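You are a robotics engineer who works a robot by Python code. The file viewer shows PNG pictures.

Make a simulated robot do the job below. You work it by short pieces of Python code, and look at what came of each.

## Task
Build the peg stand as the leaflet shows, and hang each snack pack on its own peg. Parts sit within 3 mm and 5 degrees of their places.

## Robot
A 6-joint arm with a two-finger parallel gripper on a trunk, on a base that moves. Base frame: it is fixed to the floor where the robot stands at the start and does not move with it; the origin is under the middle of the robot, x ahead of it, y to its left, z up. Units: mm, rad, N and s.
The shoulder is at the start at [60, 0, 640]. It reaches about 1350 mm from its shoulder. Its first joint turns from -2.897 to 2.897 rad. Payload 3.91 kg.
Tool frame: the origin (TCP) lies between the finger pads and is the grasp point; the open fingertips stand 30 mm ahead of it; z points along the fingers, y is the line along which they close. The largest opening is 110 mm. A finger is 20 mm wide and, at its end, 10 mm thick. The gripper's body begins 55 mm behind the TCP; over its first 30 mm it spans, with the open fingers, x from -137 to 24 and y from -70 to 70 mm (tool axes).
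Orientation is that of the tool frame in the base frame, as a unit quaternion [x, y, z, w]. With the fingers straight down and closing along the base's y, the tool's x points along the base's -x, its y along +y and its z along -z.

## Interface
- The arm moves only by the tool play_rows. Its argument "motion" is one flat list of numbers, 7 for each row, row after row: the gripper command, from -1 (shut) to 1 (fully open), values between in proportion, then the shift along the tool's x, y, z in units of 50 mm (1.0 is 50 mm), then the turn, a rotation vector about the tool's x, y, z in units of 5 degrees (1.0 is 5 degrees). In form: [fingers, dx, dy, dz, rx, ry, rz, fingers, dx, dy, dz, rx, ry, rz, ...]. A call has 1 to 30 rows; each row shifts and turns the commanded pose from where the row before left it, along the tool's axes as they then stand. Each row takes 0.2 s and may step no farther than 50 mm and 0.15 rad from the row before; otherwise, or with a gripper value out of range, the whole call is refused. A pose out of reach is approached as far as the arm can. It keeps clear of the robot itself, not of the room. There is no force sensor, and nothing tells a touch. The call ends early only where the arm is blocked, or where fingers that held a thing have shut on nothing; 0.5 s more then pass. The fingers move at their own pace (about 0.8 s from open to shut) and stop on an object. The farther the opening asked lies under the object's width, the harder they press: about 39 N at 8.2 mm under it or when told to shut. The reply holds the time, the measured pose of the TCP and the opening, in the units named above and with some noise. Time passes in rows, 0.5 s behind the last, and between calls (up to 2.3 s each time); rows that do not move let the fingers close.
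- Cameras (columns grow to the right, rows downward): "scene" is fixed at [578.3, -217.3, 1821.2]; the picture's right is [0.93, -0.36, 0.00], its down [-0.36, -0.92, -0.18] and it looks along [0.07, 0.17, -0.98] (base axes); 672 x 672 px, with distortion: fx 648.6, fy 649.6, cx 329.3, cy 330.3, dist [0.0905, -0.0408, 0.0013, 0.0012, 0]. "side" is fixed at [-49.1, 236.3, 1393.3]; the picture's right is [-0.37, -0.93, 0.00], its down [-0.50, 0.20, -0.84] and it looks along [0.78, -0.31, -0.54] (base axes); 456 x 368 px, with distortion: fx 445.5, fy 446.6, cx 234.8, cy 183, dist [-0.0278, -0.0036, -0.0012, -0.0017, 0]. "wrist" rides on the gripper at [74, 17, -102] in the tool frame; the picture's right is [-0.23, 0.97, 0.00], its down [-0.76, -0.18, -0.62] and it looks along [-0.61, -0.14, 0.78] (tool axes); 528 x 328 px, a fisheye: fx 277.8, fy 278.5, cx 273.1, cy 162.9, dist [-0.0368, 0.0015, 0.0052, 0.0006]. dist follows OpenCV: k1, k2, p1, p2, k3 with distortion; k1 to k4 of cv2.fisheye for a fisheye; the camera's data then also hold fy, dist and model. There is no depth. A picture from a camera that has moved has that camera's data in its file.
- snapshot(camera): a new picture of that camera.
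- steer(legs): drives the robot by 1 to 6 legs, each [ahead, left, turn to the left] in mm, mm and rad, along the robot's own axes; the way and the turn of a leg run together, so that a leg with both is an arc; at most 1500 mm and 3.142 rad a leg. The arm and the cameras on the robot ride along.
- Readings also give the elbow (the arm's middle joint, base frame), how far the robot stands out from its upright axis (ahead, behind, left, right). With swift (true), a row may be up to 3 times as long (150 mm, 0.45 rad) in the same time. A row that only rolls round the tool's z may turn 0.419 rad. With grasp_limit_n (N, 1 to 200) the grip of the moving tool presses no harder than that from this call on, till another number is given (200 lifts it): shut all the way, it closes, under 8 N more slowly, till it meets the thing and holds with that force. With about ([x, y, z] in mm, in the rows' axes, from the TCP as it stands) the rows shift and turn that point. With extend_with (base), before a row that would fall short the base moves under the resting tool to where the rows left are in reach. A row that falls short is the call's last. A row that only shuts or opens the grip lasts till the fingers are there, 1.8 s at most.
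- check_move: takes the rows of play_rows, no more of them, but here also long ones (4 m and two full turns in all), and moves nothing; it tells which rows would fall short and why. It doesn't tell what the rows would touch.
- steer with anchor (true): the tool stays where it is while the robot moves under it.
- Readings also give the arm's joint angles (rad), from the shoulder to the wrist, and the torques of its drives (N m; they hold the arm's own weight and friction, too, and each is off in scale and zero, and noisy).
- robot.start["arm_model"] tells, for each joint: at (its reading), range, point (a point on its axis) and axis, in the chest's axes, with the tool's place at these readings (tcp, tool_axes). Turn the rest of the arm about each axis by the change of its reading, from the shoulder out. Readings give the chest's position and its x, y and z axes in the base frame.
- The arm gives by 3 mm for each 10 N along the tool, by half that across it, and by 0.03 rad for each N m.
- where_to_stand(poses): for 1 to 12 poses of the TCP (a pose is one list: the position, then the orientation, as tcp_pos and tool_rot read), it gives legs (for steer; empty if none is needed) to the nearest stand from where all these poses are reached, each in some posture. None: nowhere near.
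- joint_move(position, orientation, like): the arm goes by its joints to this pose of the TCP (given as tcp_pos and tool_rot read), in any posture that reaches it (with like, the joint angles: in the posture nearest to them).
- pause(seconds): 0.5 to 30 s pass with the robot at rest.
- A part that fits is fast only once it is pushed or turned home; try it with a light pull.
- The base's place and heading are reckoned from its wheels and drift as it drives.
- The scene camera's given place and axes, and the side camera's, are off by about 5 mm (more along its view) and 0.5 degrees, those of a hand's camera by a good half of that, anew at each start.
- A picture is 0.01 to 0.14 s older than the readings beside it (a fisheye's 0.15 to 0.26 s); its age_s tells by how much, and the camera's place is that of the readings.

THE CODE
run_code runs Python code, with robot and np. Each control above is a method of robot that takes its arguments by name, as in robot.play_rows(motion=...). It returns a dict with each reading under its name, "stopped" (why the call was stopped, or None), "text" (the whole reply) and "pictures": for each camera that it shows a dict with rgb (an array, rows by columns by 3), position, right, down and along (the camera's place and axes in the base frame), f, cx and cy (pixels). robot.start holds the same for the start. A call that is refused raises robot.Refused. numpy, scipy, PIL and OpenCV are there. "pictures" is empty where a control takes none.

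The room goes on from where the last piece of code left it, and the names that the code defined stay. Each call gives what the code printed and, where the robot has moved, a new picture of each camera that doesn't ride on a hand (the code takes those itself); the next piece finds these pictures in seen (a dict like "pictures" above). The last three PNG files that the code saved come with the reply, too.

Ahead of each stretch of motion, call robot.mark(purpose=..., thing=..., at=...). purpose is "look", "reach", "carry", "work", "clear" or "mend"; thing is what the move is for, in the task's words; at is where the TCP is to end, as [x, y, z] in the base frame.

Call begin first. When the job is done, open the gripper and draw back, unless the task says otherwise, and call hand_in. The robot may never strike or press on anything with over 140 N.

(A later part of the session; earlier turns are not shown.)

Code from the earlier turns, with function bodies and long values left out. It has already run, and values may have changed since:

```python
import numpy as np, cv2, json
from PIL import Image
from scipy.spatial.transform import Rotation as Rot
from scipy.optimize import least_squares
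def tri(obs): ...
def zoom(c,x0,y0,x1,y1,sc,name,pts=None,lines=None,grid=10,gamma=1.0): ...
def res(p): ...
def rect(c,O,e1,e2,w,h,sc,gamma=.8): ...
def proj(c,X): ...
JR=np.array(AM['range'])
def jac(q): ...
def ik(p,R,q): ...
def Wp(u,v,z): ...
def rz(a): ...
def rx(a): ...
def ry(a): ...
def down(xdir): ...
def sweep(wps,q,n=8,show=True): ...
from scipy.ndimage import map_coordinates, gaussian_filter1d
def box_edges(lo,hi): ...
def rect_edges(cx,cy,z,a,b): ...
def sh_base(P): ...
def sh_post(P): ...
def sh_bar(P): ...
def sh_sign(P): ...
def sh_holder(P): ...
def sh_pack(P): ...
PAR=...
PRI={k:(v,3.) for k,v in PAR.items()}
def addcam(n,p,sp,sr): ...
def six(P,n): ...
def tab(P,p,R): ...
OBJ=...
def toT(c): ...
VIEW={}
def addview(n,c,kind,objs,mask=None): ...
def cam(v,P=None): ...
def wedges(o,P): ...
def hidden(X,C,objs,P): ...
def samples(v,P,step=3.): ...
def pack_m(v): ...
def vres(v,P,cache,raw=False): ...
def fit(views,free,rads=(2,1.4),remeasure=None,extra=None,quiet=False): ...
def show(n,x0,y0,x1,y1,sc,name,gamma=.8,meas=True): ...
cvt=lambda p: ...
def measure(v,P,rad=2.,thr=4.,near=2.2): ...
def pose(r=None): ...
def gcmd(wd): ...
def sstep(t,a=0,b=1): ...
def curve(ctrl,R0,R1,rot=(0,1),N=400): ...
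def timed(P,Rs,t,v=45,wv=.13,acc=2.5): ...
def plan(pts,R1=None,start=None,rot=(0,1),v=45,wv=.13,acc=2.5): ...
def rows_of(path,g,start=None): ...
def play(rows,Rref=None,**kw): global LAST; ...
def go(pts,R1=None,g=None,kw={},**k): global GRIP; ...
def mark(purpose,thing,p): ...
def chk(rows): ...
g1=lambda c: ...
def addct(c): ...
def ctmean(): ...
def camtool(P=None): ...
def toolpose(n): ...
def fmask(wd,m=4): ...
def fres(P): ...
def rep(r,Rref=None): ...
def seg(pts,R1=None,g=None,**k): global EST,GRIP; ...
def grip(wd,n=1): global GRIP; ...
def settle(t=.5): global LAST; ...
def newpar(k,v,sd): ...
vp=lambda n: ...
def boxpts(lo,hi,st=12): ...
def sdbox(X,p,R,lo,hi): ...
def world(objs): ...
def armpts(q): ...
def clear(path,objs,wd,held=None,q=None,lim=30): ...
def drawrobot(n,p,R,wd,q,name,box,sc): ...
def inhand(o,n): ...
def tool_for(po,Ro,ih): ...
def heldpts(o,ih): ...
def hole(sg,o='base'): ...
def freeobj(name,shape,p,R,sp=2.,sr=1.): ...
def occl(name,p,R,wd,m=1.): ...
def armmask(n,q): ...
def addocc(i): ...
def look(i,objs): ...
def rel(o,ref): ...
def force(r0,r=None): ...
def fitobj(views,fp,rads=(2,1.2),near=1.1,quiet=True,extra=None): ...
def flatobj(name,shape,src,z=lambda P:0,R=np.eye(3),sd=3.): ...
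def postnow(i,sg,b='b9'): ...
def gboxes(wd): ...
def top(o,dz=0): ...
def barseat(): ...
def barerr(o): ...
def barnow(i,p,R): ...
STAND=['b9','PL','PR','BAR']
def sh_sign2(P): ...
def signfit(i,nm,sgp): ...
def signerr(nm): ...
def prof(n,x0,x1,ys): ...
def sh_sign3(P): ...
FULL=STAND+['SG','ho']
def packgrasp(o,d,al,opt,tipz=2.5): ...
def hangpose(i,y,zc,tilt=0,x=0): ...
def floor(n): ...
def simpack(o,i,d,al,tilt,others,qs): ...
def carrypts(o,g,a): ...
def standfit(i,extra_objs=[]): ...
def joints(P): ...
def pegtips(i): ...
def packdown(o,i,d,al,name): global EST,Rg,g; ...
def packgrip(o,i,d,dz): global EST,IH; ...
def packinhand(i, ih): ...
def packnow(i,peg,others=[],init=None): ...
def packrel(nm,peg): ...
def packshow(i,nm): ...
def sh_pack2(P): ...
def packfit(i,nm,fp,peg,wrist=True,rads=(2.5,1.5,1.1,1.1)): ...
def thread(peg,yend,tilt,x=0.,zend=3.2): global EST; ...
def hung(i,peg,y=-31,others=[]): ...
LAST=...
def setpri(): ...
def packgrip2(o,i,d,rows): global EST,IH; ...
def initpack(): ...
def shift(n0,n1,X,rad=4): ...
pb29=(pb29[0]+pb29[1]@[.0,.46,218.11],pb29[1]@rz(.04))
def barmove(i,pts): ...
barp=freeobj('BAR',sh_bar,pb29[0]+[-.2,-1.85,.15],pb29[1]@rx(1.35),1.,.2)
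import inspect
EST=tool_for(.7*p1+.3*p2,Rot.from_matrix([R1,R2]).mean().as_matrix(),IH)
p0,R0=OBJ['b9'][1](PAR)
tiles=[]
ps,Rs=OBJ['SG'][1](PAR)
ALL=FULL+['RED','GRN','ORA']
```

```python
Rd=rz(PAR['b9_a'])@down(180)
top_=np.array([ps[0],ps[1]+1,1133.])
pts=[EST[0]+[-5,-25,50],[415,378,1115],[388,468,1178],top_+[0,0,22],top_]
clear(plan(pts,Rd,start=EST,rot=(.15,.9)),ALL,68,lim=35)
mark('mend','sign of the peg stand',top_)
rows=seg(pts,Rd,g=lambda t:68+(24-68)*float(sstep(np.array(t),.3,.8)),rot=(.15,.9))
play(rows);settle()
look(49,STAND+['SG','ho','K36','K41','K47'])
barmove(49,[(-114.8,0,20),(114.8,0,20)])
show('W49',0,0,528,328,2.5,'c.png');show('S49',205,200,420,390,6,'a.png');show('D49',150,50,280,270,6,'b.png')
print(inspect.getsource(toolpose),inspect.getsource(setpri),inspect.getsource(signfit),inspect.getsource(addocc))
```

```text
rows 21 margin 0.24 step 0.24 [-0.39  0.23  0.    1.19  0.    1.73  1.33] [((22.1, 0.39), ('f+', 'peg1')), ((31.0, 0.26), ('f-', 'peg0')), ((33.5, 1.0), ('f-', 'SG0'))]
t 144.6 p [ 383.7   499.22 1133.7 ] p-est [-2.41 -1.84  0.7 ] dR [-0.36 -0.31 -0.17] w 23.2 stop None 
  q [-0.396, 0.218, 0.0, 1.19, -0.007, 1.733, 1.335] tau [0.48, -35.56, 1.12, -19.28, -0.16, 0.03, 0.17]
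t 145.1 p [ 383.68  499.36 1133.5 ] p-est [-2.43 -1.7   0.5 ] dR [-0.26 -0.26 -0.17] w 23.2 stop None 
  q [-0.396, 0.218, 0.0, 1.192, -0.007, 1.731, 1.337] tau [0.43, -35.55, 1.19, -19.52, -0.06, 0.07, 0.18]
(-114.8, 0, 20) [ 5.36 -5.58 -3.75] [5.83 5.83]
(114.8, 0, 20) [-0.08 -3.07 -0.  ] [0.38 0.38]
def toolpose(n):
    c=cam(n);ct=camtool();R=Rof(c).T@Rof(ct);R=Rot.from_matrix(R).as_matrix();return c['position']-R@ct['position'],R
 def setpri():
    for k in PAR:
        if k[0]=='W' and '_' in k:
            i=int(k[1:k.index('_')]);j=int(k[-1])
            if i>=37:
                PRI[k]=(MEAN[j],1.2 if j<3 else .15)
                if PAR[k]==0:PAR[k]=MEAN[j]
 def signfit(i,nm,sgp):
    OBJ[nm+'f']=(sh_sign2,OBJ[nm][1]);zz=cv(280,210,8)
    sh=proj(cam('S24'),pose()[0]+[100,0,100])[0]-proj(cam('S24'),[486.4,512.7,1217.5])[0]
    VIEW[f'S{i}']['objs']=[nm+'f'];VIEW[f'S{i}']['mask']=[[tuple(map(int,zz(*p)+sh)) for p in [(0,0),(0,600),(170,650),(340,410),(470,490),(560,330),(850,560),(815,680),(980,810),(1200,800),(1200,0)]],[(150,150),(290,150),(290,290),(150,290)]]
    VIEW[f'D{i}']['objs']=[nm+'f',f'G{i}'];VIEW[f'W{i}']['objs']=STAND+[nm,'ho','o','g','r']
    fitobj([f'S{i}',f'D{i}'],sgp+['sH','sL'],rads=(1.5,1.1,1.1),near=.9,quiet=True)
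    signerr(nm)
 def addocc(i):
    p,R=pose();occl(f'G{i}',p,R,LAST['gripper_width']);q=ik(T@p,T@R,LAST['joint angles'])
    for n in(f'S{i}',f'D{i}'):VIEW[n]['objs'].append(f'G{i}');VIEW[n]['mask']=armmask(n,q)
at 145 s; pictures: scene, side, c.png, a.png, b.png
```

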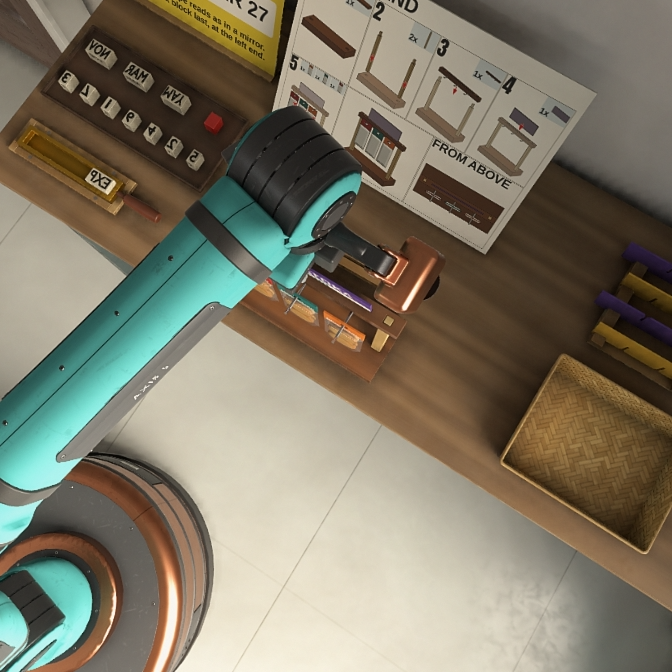

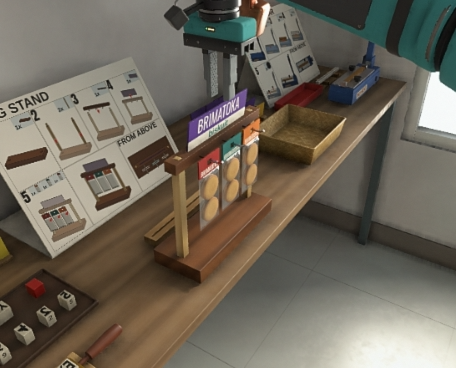

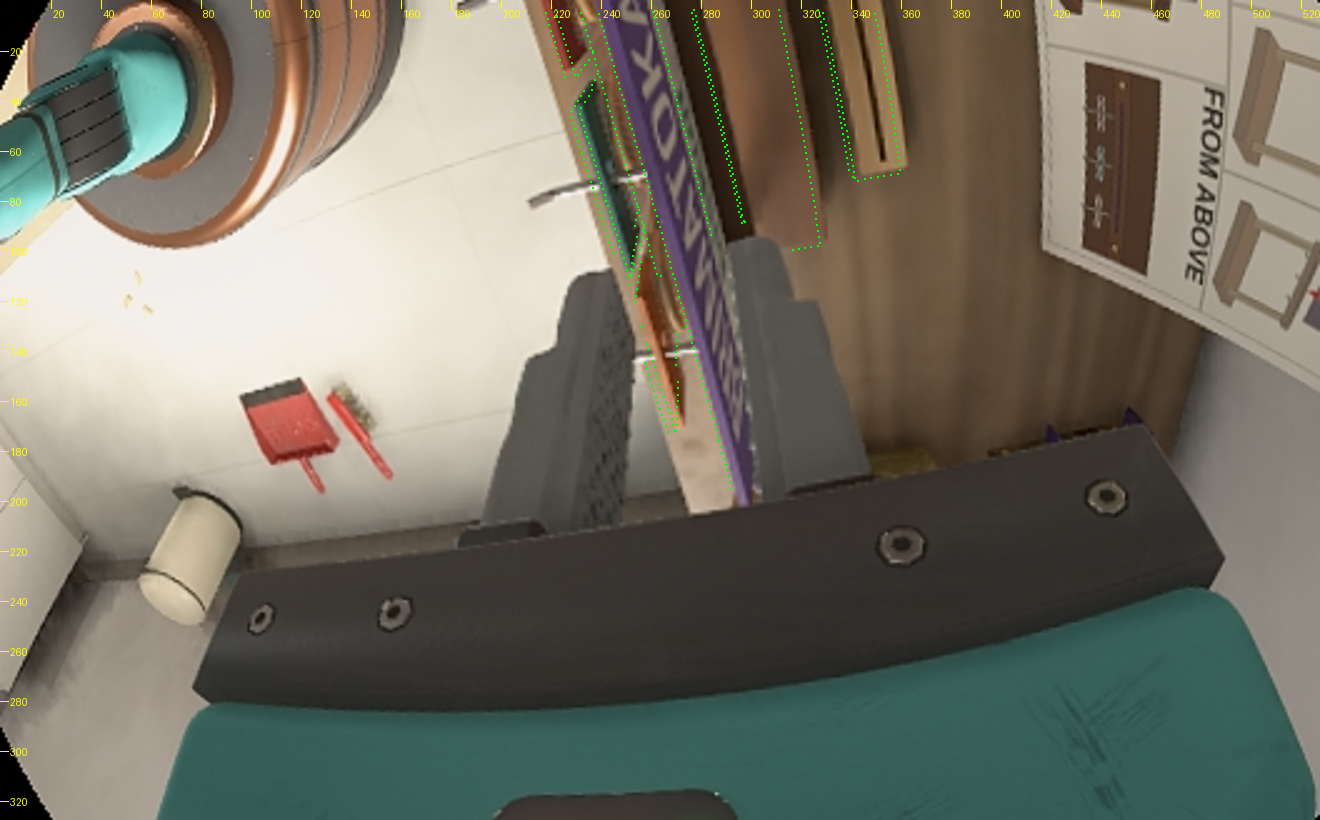

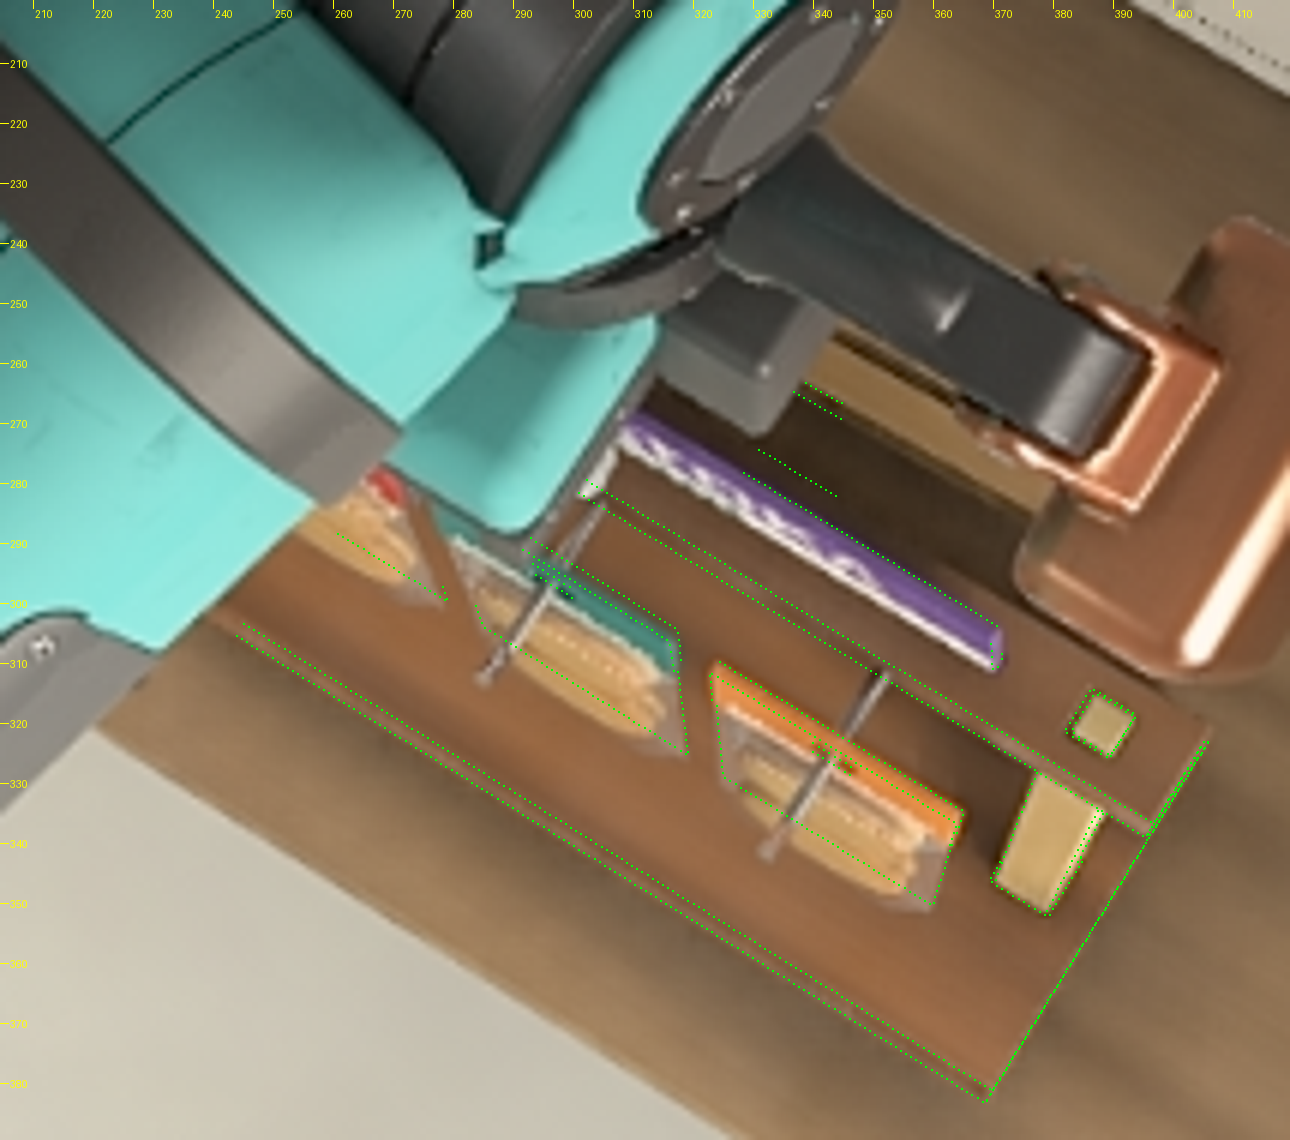

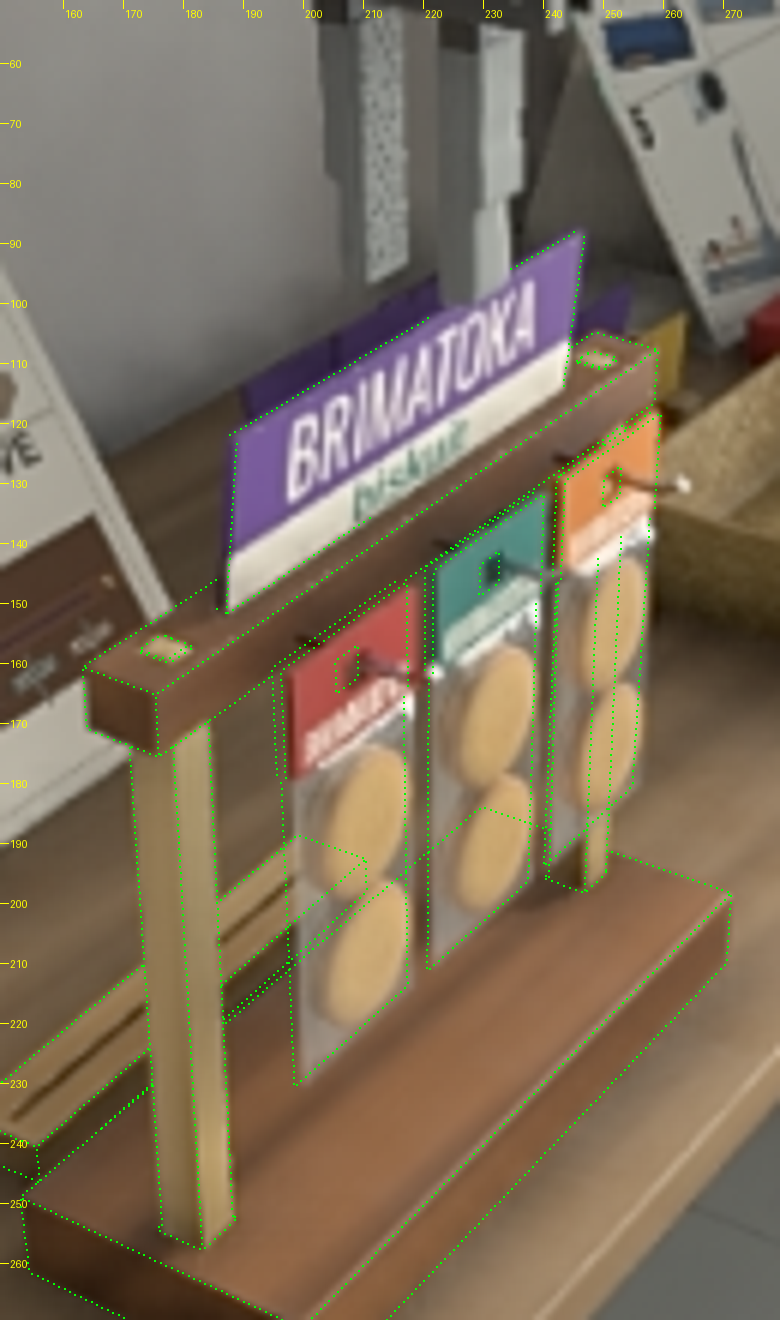

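```python
n='W49';VIEW[n]['skip']=['K36','K41','K47','PL','PR']
fit([n],vp(n),rads=(4,2,1.5),quiet=True);tp,tR=toolpose(n);print(tp,np.degrees(Rot.from_matrix(tR@Rd.T).as_rotvec()),EST[0],pose()[0])
print('sign top in tool',tR.T@(ps-tp),'tips',tp+tR@[0,0,30])
show('W49',170,0,400,230,5,'c.png')
wd=LAST['gripper_width']+PAR['fo']
L=[[tp+tR@[x,sg*wd/2,z] for x,z in((9.85,3),(9.85,30),(-9.85,30),(-9.85,3))] for sg in(-1,1)]
zoom(cam('D49'),195,60,250,115,20,'b.png',lines=[proj(cam('D49'),l) for l in L],gamma=.8)
p0,R0=OBJ['b9'][1](PAR);print('nominal at z=276',p0+R0@[0,0,276])
```

```text
[ 387.55  502.91 1134.58] [-1.17 -0.2  -0.23] [ 386.11  501.06 1133.  ] [ 383.68  499.36 1133.5 ]
sign top in tool [ 1.56 -1.99 42.91] tips [ 387.65  502.3  1104.59]
nominal at z=276 [ 386.26  510.98 1076.58]
at 145 s; pictures: c.png, b.png
```

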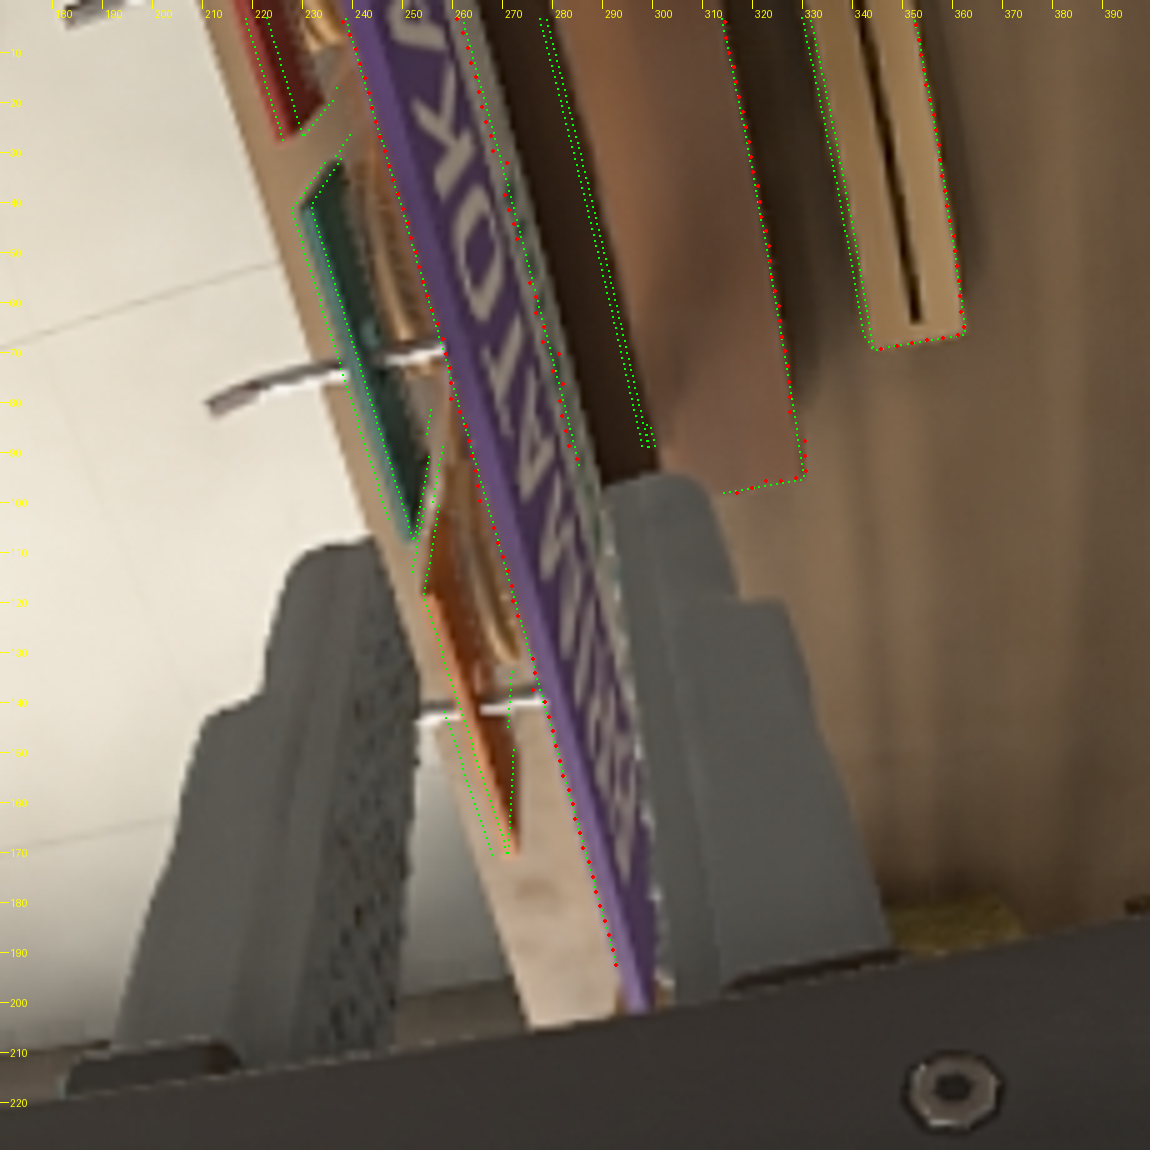

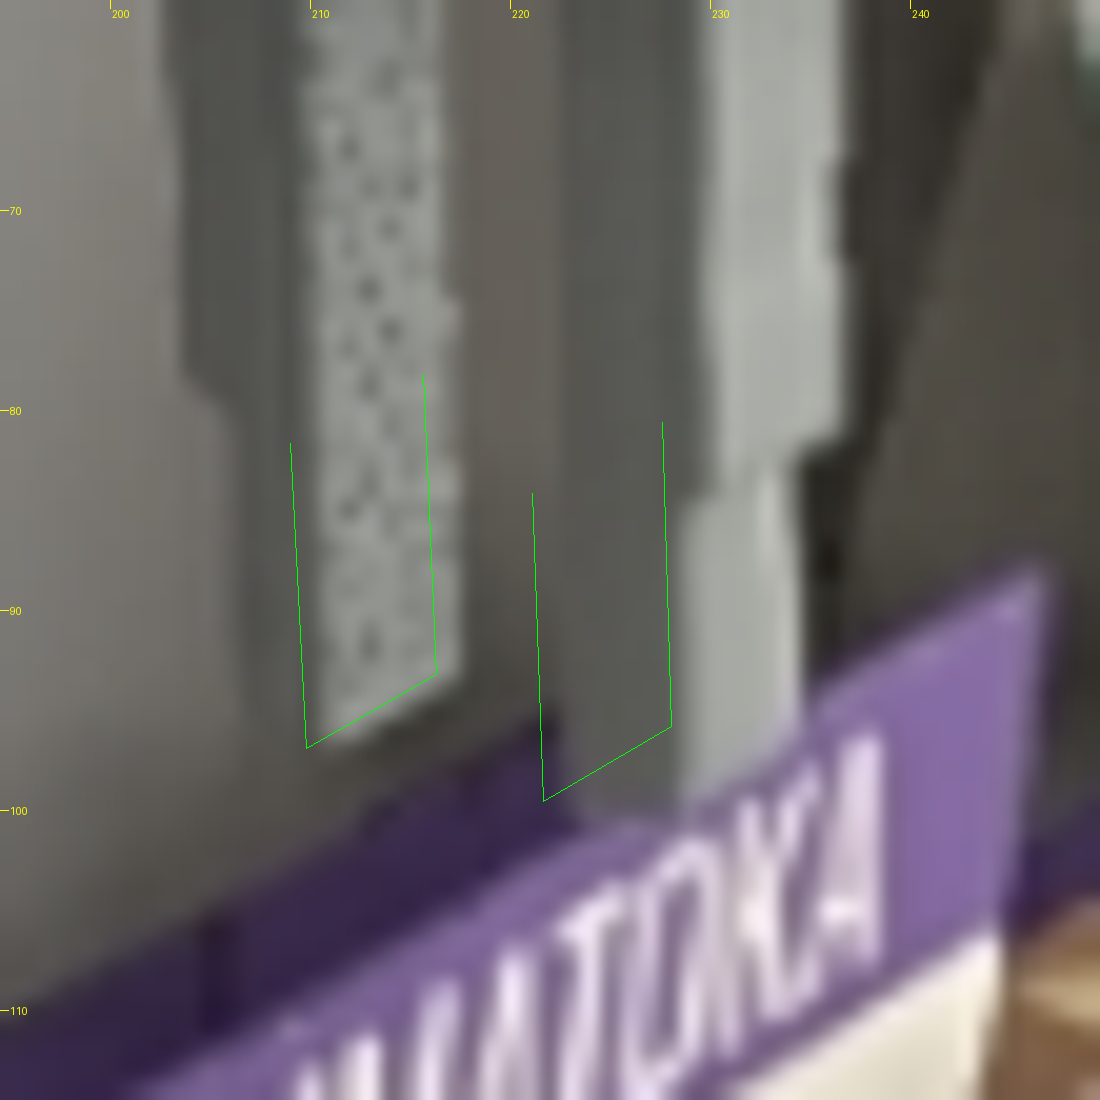

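```python
EST=(np.array([386.5,501.0,1133.7]),Rd)
far=np.array([386.5,533.5,1106.])
mark('mend','sign and frame of the peg stand',far)
rows=seg([[386.3,501.,1118],[386.3,502,1106],[386.3,508,1106]],v=9,acc=1.5)+seg([far],v=2.2,acc=1)
print(len(rows));play(rows);settle()
look(50,STAND+['SG','ho','K36','K41','K47'])
def shift2(n0,n1,X,guess,rad=4):
    c=cam(n0);uv=proj(c,X)[0];gx,gy=np.meshgrid(np.arange(-rad,rad+.01,.5),np.arange(-rad,rad+.01,.5));wt=np.exp(-(gx**2+gy**2)/(rad*.6)**2)[...,None]
    def sm(n,d):
        im=VIEW[n]['c']['rgb'];u0,v0=int(uv[0])-30,int(uv[1])-30
        A=np.stack([map_coordinates(im[v0:v0+60,u0:u0+60,k],[gy+uv[1]+d[1]-v0,gx+uv[0]+d[0]-u0],order=3) for k in range(3)],-1)
        return A/((A*wt).sum()/wt.sum())
    A=sm(n0,(0,0));best=None
    for g in guess:
        so=least_squares(lambda d:((sm(n1,d)-A)*wt).ravel(),proj(c,X+[0,g,0])[0]-uv+.01)
        if best is None or so.cost<best.cost:best=so
    return uv+best.x
def tenons(i):
    for x,ks in(((-114.8,0,20),'D'),((114.8,0,20),'S')):
        X=pb29[0]+pb29[1]@x
        for k in ks:
            uv=shift2(k+'29',f'{k}{i}',X,np.arange(-6,12,2));c=cam(k+'29')
            so=least_squares(lambda d:proj(c,X+[0,d[0],0])[0]-uv,[0.]);print(x,k,'dv',np.round(so.x,2),np.round(so.fun,2))
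tenons(48);tenons(49);tenons(50)
show('S50',270,220,420,390,7,'a.png');show('D50',150,60,280,285,6,'b.png');show('W50',170,0,400,230,5,'c.png')
```

```text
18
t 149.1 p [ 384.1   532.06 1107.1 ] p-est [-2.4  -1.44  1.1 ] dR [-0.26 -0.26 -0.17] w 23.4 stop None 
  q [-0.407, 0.265, 0.0, 1.18, -0.007, 1.696, 1.346] tau [0.47, -38.3, 1.06, -20.18, -0.19, -0.03, 0.16]
t 149.7 p [ 384.16  532.14 1107.1 ] p-est [-2.34 -1.36  1.1 ] dR [-0.26 -0.26 -0.17] w 23.4 stop None 
  q [-0.407, 0.265, 0.0, 1.18, -0.007, 1.695, 1.346] tau [1.2, -37.72, 0.6, -19.38, -0.14, -0.05, 0.2]
(-114.8, 0, 20) D dv [-4.08] [-0.02  0.05]
(114.8, 0, 20) S dv [-3.15] [-0.04 -0.03]
(-114.8, 0, 20) D dv [-3.58] [-0.02  0.05]
(114.8, 0, 20) S dv [-3.39] [-0.05 -0.03]
(-114.8, 0, 20) D dv [6.23] [-0.03  0.1 ]
(114.8, 0, 20) S dv [6.25] [-0.2  -0.12]
at 150 s; pictures: scene, side, a.png, b.png, c.png
```

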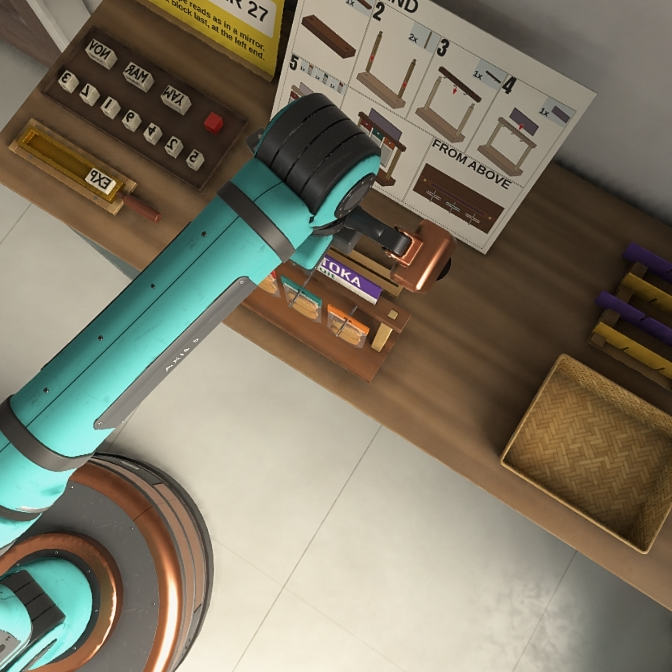

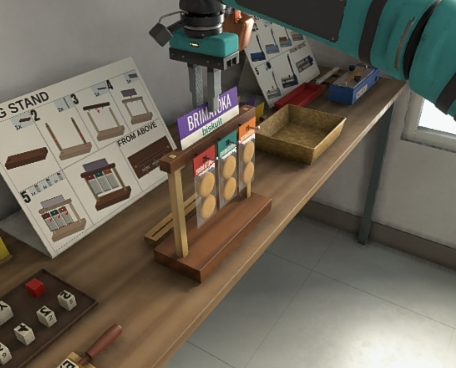

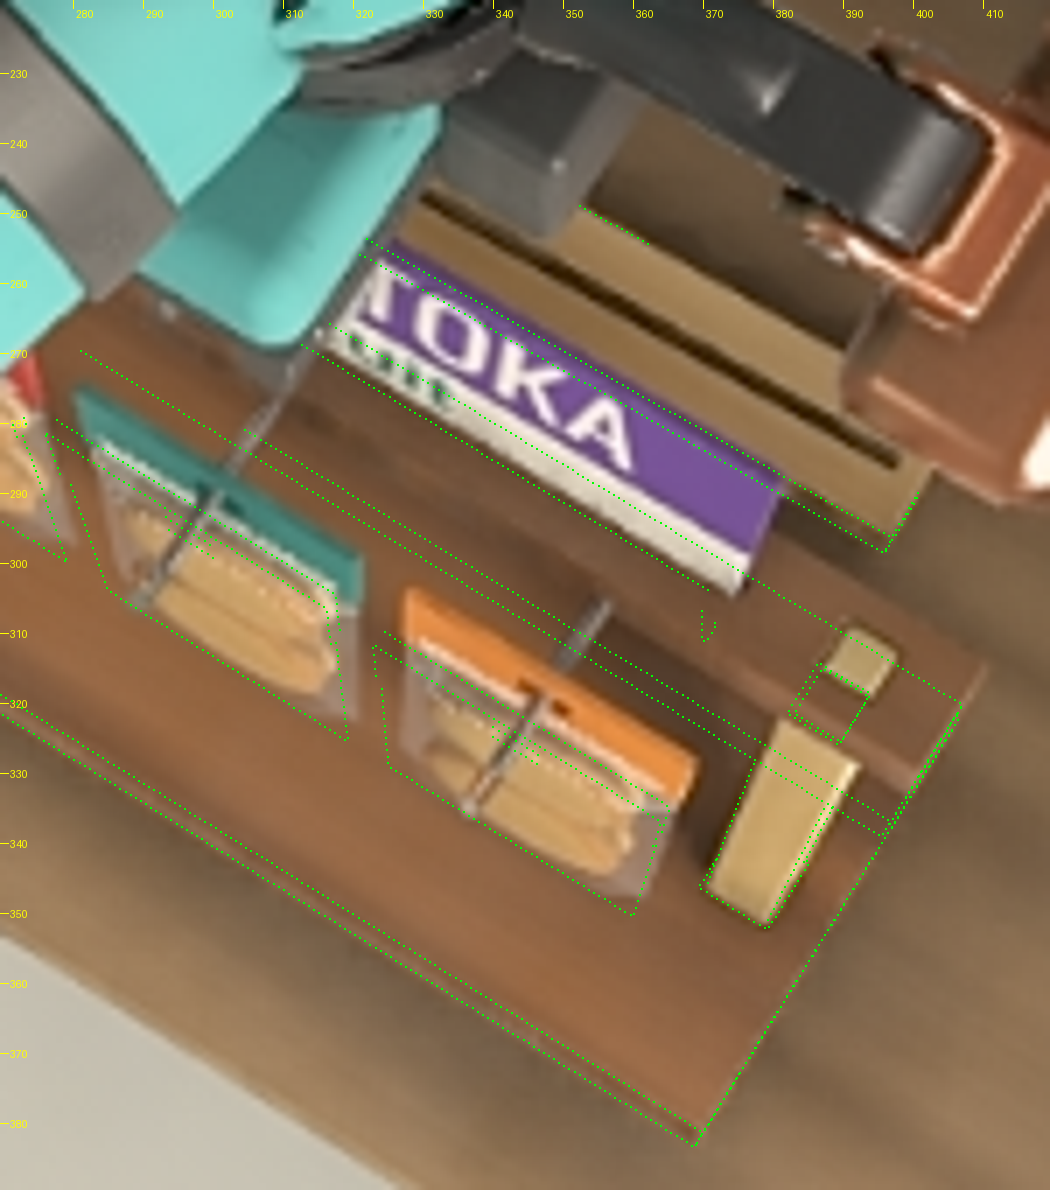

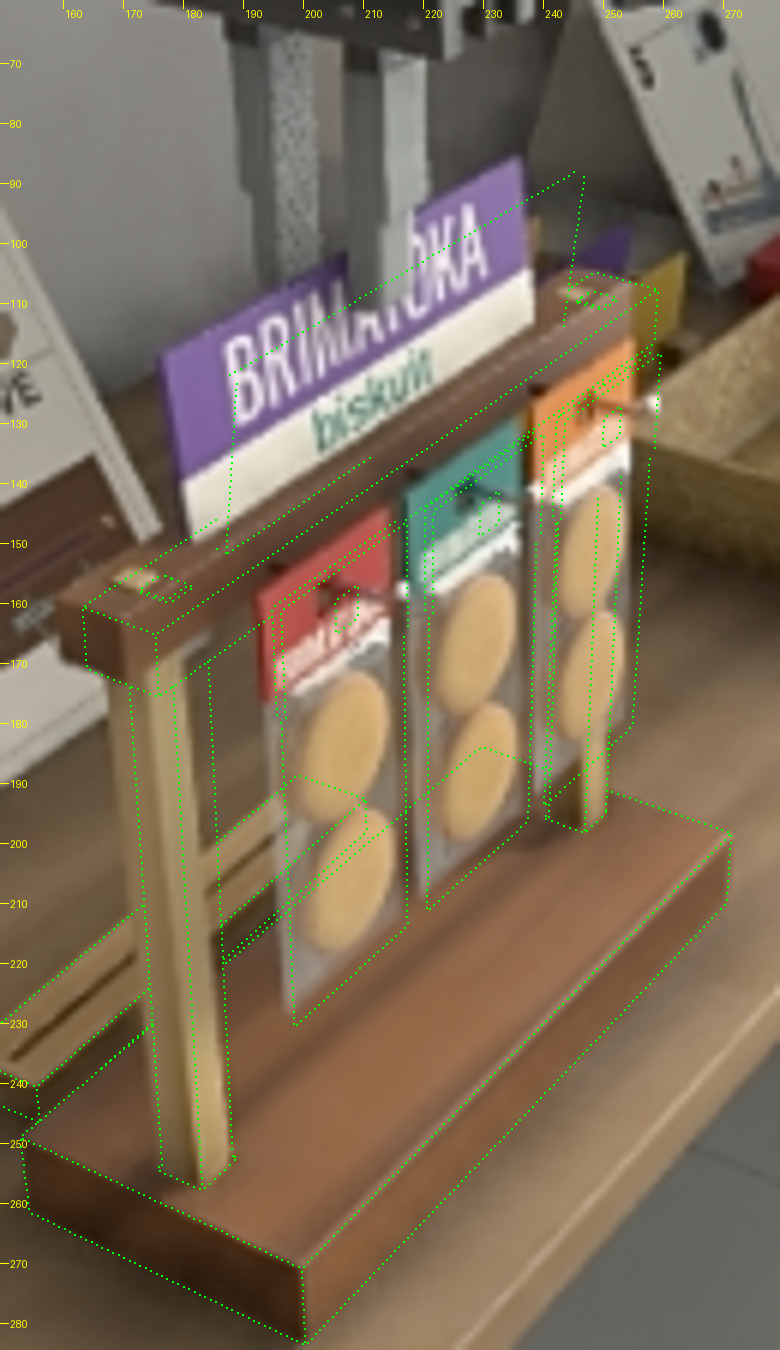

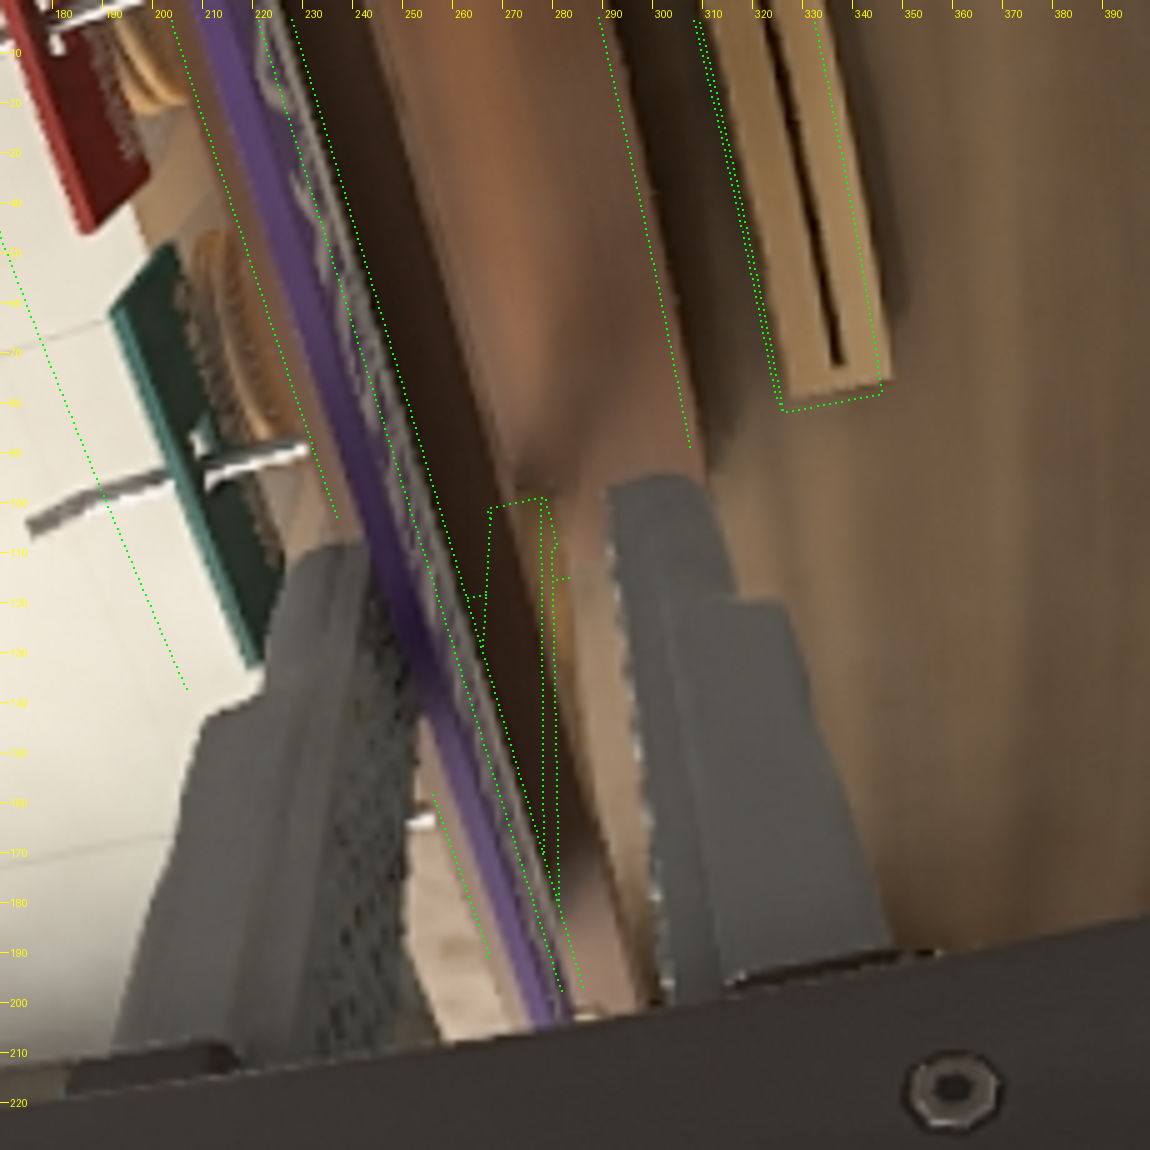

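```python
FWD=dict(PAR)
def setlean(post,bar,sign):
    # initial guess, degrees forward (absolute), from the fitted state 48
    PAR['PL.3']=FWD['PL.3']+post-.97;PAR['PR.3']=FWD['PR.3']+post-.72
    yb=-209*np.radians(post);PAR['BAR.1']=FWD['BAR.1']+yb+3.07;PAR['BAR.3']=FWD['BAR.3']+bar-1.79;PAR['BAR.5']=FWD['BAR.5']-.3
    PAR['SG.1']=FWD['SG.1']+10.87+yb-15*np.radians(bar)-58*np.radians(sign);PAR['SG.3']=FWD['SG.3']+sign-7.19
    for k in barp[:3]:PRI[k]=(PAR[k],3)
    for k in barp[3:]+['PL.3','PR.3']:PRI[k]=(PAR[k],2)
setlean(-1.57,-1.6,-6.5)
standfit(50,[]);standfit(50,[]);signerr('SG')
ps5,Rs5=OBJ['SG'][1](PAR);print('sign at contact',ps5+Rs5@[0,0,-15])
for x in[(-135,-54.6,31.6),(135,-54.6,31.6),(-135,54.6,31.6)]:
    X=p0+R0@x;print(x,[np.round(shift2(k+'49',k+'50',X,[0])-proj(cam(k+'49'),X)[0],2) for k in 'D'])
show('S50',270,220,420,390,7,'a.png');show('D50',150,60,280,285,6,'b.png')
```

```text
base [np.float64(384.33), np.float64(511.7), np.float64(-0.47)]
PL [-114.82    0.1     8.87] [-1.88  0.14 -0.03]
PR [114.96  -0.43   8.68] [-1.98  0.1  -0.59]
BAR [  0.39   6.93 217.92] [-0.02 -0.03 -0.05]
SG [  0.65  13.72 289.95] [-6.45 -0.02 -0.07]
base [np.float64(384.33), np.float64(511.71), np.float64(-0.47)]
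PL [-114.82    0.1     8.85] [-1.89  0.15 -0.05]
PR [114.91  -0.39   9.21] [-1.86  0.15 -0.63]
BAR [  0.47   6.89 217.99] [-0.12 -0.09 -0.07]
SG [  0.66  13.71 289.95] [-6.45 -0.03 -0.08]
[array([ 0.23, -0.24, -9.68]), array([ 0.23, -0.26, -9.85])] [-6.32  0.05 -0.  ] 62.8 180.4299210311314
sign at contact [ 386.96  522.79 1075.67]
(-135, -54.6, 31.6) [array([-0., -0.])]
(135, -54.6, 31.6) [array([0.02, 0.01])]
(-135, 54.6, 31.6) [array([0.08, 0.01])]
at 150 s; pictures: a.png, b.png
```

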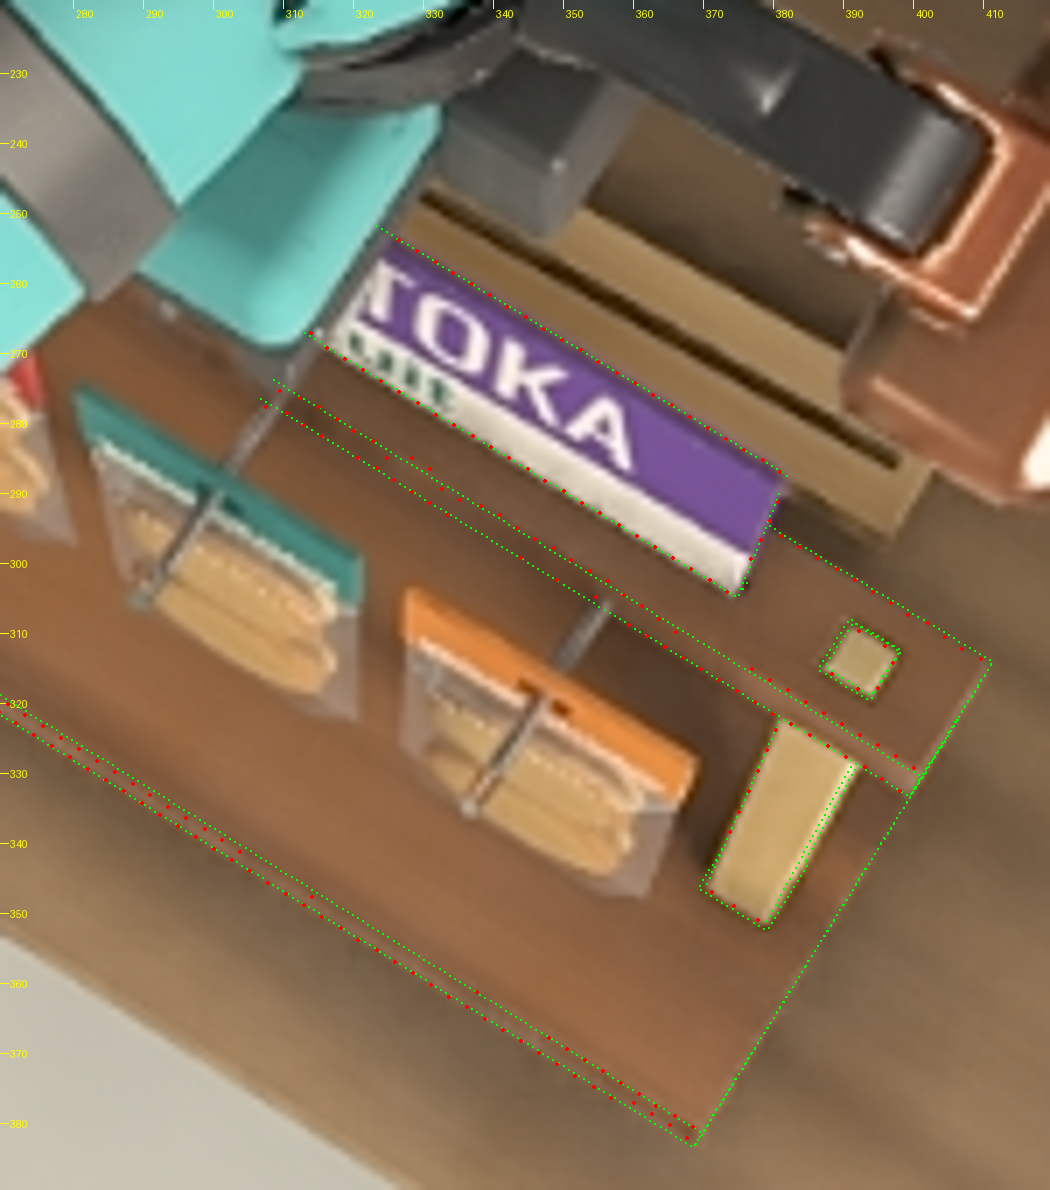

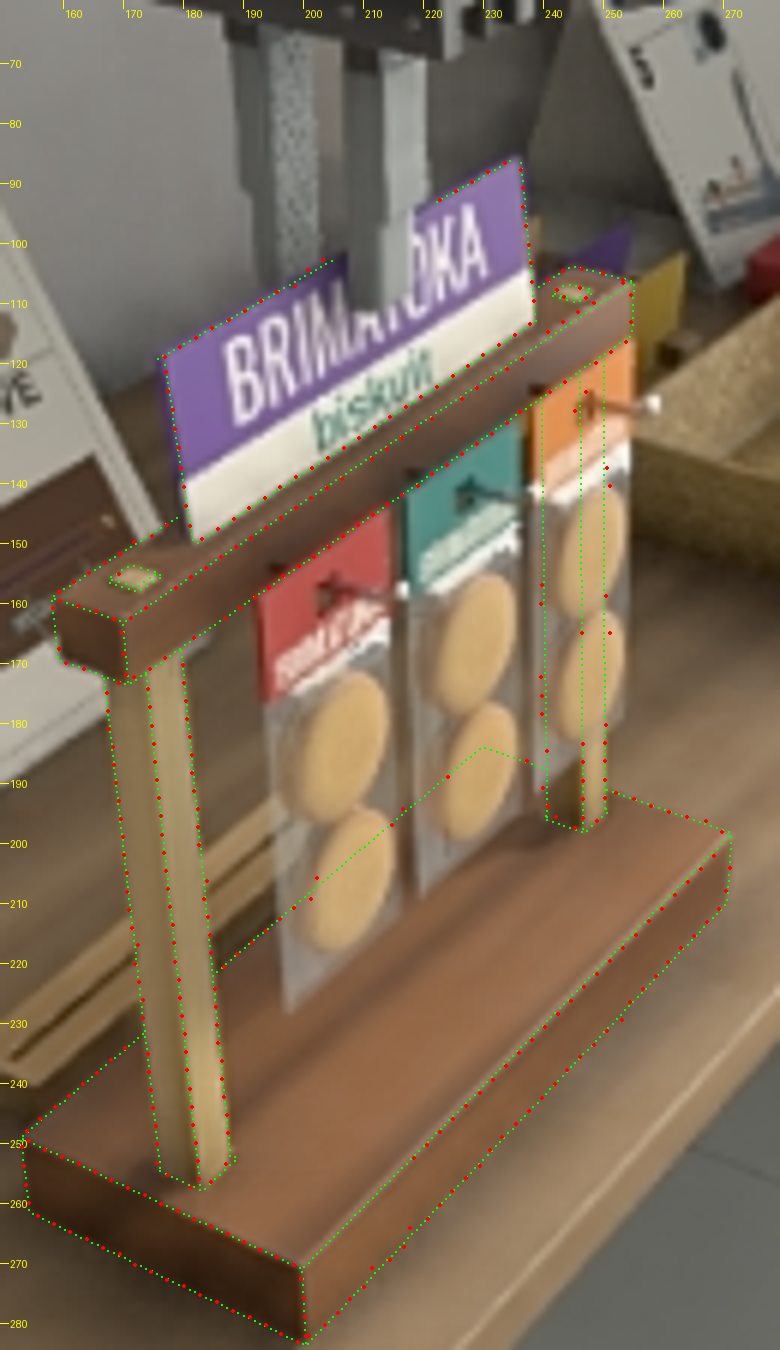

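```python
def bartilt(i,ref=29):
    o=[]
    for x in[(114.8,0,20),(70,-57.9,10.4),(0,-57.9,10.4),(70,-12.2,5.5)]:
        X=pb29[0]+pb29[1]@x
        Y,r_=tri([(cam(k+'29'),shift2(k+'29',f'{k}{i}',X,np.arange(-6,14,2),3)) for k in'SD']);o.append((np.round(Y-X,2),np.round(r_[0],2)))
    print(i,*o)
for i in(40,42,48,49,50):bartilt(i)
pegtips(50)
```

```text
40 (array([-0.03, -0.15, -0.02]), np.float64(0.04)) (array([-0.01, -0.19, -0.47]), np.float64(0.2)) (array([-1.92, -3.9 ,  1.63]), np.float64(2.47)) (array([-0.06, -0.01, -0.2 ]), np.float64(0.12))
42 (array([-0.1 , -1.99, -0.04]), np.float64(0.12)) (array([-0.29, -2.25, -1.26]), np.float64(0.25)) (array([ 0.52, -1.23, -0.91]), np.float64(0.84)) (array([-0.05, -1.06, -1.  ]), np.float64(0.14))
48 (array([ 0.02, -3.04, -0.24]), np.float64(0.12)) (array([ 0.32, -2.03, -2.4 ]), np.float64(1.15)) (array([ 1.74, -6.53,  0.56]), np.float64(2.76)) (array([-2.57, -8.94,  0.34]), np.float64(5.34))
49 (array([-0.12, -3.19,  0.03]), np.float64(0.38)) (array([-0.02, -3.52, -2.68]), np.float64(0.42)) (array([ 1.73, -6.65,  0.3 ]), np.float64(2.95)) (array([-0.17, -1.8 , -1.35]), np.float64(0.08))
50 (array([0.1 , 6.32, 0.19]), np.float64(0.22)) (array([0.01, 6.31, 1.92]), np.float64(0.18)) (array([0.26, 6.05, 2.26]), np.float64(0.01)) (array([-1.44,  9.73, -4.29]), np.float64(2.49))
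at 150 s; pictures: a.png, b.png
```

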